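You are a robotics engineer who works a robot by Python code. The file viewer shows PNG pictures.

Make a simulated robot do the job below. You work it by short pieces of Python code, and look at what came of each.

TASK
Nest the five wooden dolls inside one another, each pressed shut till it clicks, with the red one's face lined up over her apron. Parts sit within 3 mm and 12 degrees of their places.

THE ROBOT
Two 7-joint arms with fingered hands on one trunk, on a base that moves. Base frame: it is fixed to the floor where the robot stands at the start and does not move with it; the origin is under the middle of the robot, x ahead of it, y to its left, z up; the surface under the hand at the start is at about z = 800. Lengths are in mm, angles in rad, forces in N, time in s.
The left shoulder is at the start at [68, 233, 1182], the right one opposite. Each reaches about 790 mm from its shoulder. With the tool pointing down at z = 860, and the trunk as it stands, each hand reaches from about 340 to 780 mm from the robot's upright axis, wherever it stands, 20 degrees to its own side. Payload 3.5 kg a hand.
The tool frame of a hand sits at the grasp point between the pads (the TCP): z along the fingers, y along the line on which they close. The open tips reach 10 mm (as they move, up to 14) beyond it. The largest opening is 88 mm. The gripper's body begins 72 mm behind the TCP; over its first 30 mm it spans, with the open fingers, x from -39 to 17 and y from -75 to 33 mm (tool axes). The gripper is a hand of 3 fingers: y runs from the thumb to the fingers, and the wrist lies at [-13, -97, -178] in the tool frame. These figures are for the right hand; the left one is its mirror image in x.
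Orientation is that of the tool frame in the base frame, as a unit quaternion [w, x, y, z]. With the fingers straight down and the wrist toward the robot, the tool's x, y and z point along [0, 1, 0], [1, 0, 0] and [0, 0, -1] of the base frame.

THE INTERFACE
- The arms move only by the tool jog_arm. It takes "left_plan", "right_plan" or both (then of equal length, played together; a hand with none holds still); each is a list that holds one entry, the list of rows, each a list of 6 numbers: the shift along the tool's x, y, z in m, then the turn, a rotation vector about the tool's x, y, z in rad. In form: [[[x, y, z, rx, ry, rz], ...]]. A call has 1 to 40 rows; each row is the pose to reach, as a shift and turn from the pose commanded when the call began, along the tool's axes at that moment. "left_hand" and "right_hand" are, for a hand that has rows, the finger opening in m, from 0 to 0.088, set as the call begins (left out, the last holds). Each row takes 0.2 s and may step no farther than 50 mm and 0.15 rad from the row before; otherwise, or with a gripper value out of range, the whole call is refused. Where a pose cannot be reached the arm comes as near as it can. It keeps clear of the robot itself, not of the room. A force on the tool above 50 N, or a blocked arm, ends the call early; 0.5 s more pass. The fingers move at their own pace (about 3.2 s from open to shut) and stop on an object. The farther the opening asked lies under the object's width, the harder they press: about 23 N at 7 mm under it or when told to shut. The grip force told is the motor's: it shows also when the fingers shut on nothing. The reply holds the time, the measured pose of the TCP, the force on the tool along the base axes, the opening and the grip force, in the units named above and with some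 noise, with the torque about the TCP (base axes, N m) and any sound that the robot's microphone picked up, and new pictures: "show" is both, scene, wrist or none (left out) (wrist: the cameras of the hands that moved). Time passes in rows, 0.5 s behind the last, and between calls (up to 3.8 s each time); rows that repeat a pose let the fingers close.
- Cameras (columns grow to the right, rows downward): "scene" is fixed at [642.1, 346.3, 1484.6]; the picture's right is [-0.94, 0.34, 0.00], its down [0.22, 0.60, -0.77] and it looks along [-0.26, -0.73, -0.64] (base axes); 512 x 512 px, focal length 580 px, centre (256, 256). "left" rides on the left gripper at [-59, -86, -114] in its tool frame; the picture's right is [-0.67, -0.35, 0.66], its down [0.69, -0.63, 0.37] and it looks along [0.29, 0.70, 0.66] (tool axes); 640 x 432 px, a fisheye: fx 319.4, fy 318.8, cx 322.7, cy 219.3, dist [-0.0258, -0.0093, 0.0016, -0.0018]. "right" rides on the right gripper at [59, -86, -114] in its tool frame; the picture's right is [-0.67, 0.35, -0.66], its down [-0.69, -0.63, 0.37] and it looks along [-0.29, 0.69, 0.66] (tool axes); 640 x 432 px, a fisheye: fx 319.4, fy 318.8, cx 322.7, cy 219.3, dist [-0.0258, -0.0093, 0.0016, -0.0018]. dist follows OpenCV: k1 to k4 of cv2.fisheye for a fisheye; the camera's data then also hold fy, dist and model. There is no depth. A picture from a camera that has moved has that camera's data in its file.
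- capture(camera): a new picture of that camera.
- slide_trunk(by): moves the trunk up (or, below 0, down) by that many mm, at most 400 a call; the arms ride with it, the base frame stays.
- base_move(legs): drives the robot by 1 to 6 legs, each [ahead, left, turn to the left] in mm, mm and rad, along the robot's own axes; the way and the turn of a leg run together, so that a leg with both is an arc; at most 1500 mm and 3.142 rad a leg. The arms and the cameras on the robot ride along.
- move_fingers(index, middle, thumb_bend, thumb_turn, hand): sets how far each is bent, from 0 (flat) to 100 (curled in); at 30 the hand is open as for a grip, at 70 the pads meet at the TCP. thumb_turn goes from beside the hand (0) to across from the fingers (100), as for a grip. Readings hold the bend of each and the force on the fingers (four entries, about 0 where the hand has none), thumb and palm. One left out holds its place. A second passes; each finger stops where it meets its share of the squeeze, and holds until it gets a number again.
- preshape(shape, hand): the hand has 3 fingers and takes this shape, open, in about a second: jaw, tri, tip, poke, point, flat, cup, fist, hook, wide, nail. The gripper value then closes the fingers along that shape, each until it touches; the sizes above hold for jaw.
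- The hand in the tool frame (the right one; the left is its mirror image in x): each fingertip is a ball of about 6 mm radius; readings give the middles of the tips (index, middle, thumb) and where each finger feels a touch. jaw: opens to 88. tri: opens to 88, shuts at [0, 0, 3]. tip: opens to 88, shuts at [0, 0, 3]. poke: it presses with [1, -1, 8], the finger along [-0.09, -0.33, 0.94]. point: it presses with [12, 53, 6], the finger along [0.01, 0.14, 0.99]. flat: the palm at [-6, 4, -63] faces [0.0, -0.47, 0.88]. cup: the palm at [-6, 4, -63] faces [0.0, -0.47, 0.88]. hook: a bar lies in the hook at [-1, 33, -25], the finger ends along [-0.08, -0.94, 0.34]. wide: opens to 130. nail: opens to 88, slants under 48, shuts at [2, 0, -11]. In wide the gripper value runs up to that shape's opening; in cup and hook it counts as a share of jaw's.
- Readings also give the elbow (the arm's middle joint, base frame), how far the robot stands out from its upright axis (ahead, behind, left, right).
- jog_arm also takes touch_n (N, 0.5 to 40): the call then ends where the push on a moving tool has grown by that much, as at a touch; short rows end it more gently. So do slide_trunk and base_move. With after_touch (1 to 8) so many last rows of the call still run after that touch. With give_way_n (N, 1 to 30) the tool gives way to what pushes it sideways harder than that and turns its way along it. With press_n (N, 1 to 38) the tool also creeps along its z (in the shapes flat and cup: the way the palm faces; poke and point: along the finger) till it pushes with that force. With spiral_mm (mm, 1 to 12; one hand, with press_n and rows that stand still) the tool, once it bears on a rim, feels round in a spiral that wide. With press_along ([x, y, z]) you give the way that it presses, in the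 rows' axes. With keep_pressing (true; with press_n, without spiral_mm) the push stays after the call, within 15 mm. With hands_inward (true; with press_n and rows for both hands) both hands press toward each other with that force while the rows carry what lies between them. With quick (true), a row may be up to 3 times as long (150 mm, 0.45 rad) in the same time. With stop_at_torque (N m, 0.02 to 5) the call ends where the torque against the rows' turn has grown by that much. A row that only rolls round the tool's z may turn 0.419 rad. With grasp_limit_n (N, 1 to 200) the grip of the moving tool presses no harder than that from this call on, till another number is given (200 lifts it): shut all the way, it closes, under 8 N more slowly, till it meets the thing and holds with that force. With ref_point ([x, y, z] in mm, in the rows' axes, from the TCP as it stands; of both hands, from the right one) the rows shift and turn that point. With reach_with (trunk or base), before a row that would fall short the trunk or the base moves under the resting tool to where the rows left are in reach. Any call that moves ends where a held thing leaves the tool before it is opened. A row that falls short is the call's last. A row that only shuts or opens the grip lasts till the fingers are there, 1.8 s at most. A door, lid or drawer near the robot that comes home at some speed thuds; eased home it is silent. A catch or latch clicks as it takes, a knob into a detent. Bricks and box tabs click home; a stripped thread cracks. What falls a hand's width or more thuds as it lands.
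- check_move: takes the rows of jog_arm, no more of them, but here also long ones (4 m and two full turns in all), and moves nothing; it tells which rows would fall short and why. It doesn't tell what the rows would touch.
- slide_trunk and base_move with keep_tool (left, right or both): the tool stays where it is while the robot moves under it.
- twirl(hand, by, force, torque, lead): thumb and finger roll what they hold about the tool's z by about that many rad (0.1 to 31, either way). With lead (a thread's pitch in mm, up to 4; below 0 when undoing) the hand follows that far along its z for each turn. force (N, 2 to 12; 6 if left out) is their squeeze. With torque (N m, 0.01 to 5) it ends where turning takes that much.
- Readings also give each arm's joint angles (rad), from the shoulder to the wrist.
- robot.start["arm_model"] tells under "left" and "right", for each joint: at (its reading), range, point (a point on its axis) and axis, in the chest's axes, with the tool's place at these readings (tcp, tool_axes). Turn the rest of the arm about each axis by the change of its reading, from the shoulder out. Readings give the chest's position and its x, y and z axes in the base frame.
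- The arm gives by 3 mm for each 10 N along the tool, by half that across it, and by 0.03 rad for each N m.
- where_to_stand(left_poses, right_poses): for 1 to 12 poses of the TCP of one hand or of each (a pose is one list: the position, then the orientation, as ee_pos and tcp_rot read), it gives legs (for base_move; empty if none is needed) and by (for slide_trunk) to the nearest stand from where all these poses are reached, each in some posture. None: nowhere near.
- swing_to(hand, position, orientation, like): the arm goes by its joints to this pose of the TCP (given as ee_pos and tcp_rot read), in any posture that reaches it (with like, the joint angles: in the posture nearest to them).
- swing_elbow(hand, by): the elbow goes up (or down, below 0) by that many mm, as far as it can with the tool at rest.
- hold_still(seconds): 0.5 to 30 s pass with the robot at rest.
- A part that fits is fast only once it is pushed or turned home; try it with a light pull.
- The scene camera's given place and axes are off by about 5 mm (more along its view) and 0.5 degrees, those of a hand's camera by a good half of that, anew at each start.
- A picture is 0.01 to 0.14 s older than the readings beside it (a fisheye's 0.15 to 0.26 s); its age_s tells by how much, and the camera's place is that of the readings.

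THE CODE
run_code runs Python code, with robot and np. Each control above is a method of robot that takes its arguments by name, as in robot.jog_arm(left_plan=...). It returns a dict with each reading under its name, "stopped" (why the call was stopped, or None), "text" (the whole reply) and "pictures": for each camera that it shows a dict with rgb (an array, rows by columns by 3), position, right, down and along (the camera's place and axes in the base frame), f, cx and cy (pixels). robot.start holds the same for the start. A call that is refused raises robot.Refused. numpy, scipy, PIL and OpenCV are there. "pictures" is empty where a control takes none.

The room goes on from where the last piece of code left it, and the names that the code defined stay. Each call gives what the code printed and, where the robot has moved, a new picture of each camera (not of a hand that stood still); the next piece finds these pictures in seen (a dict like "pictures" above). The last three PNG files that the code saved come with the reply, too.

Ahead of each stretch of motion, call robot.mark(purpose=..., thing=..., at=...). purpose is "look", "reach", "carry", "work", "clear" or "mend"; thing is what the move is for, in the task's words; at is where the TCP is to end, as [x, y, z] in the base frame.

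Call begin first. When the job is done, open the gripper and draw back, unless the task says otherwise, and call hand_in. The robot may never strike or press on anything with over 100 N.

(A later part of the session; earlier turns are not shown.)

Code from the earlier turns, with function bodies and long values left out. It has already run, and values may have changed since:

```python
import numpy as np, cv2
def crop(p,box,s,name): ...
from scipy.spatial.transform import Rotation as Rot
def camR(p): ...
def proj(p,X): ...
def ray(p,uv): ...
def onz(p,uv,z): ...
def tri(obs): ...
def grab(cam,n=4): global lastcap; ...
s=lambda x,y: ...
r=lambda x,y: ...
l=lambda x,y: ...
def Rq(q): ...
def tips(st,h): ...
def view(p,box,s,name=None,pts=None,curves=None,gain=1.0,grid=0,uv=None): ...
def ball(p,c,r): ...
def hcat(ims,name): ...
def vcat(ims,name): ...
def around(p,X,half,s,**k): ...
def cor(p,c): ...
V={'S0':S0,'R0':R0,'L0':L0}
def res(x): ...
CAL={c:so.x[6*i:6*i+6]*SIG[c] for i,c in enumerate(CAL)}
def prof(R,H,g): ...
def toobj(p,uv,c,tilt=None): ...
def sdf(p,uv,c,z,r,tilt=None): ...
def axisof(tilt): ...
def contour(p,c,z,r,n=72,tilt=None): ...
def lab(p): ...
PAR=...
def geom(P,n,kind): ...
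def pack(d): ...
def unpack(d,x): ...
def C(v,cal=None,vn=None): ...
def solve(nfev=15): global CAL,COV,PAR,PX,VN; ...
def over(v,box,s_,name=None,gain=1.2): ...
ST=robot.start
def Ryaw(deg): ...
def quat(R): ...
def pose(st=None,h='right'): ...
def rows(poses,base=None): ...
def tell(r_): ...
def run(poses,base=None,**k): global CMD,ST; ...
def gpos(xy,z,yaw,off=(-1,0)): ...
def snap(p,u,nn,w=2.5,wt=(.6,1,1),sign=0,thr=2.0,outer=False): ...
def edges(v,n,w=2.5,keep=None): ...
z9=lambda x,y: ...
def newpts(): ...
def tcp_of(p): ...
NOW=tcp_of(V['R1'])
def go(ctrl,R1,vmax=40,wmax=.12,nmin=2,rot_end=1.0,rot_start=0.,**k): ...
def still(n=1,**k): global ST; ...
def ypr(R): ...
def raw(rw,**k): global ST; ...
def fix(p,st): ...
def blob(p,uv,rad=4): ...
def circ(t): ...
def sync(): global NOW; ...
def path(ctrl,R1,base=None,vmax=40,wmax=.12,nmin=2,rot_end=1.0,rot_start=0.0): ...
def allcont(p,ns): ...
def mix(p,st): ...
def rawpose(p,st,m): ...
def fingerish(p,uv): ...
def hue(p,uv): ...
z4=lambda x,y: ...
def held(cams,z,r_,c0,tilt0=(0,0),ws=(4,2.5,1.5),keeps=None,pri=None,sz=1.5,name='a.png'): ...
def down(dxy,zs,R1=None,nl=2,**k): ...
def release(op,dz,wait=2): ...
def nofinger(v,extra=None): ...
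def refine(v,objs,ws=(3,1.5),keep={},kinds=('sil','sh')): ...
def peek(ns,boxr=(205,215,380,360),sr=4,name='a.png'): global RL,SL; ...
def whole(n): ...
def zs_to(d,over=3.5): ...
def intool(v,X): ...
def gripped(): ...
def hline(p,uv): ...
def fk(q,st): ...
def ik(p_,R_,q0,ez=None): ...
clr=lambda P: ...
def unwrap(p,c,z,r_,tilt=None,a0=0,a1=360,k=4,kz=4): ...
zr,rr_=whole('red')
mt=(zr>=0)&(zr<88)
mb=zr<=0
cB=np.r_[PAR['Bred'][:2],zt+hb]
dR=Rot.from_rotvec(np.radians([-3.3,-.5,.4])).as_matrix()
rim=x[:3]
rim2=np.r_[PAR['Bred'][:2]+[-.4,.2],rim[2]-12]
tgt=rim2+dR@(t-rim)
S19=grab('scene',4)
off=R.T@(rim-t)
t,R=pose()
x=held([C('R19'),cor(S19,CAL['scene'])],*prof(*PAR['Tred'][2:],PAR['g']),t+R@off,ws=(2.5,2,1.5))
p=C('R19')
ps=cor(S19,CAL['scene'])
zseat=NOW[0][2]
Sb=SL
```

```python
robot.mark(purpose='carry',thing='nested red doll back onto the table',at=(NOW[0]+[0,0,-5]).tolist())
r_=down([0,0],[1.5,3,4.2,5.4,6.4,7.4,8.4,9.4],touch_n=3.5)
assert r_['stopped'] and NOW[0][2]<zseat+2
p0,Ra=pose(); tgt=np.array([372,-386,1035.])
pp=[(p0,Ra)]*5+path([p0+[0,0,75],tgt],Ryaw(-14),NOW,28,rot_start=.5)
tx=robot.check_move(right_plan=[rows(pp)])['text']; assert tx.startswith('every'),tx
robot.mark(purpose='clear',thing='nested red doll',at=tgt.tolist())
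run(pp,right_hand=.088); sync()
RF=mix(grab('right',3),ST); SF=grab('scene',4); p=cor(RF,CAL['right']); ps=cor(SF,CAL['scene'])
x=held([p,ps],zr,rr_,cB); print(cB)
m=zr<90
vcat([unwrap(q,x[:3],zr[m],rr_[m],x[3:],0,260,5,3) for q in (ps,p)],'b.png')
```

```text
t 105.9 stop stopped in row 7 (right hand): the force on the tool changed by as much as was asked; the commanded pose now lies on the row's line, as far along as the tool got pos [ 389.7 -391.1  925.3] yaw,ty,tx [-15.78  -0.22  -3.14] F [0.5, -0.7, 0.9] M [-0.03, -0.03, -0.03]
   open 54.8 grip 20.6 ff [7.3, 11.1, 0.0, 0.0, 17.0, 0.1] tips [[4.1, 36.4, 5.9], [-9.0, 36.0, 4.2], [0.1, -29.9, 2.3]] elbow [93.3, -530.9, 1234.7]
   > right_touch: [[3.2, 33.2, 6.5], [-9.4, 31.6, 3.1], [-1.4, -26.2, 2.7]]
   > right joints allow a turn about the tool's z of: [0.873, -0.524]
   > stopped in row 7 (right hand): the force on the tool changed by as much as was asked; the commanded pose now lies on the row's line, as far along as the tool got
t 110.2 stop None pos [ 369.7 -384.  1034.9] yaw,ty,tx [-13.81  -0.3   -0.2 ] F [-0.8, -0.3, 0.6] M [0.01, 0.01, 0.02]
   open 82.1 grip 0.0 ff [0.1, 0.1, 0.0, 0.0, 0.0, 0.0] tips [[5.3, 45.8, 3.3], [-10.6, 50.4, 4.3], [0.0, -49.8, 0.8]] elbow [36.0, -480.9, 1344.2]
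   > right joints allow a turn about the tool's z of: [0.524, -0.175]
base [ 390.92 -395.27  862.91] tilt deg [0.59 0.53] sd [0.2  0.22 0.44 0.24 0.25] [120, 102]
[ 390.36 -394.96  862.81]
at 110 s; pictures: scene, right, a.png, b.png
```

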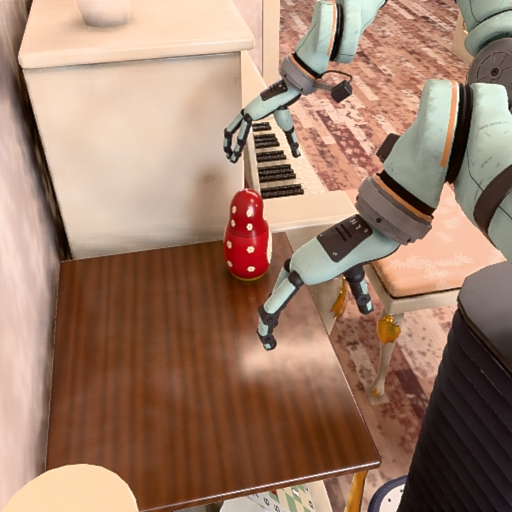

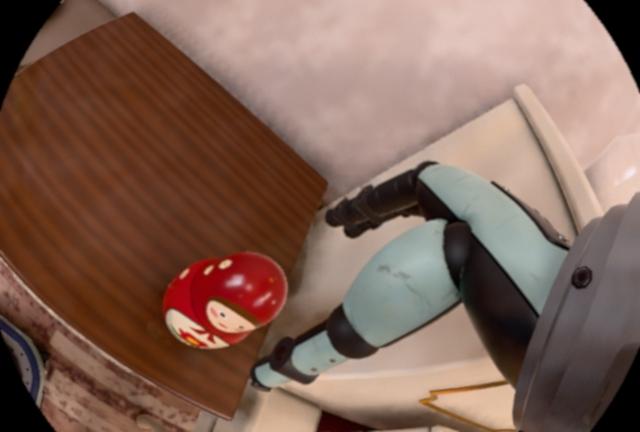

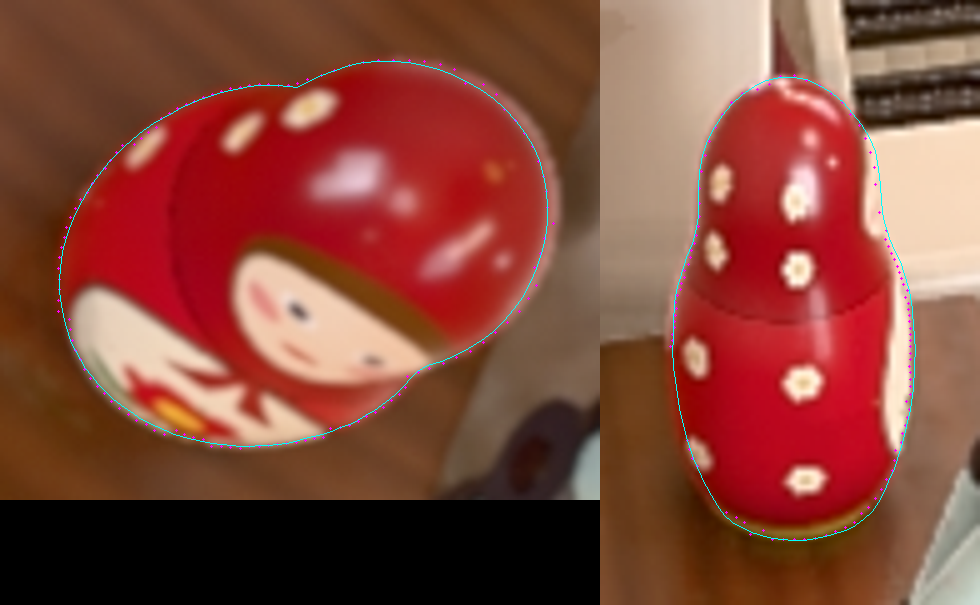

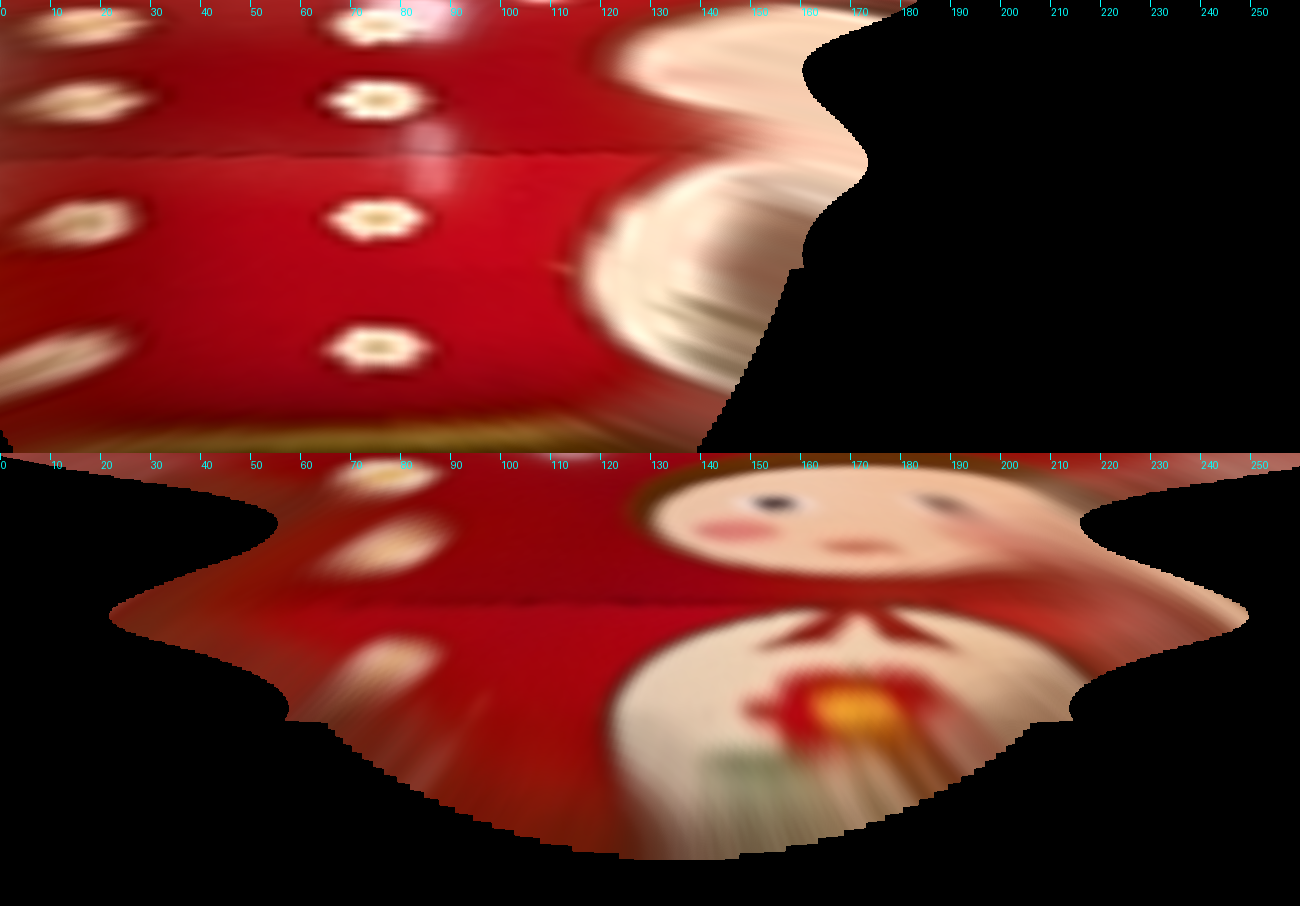

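Request:
hand_in()

```text
Handed in.
```

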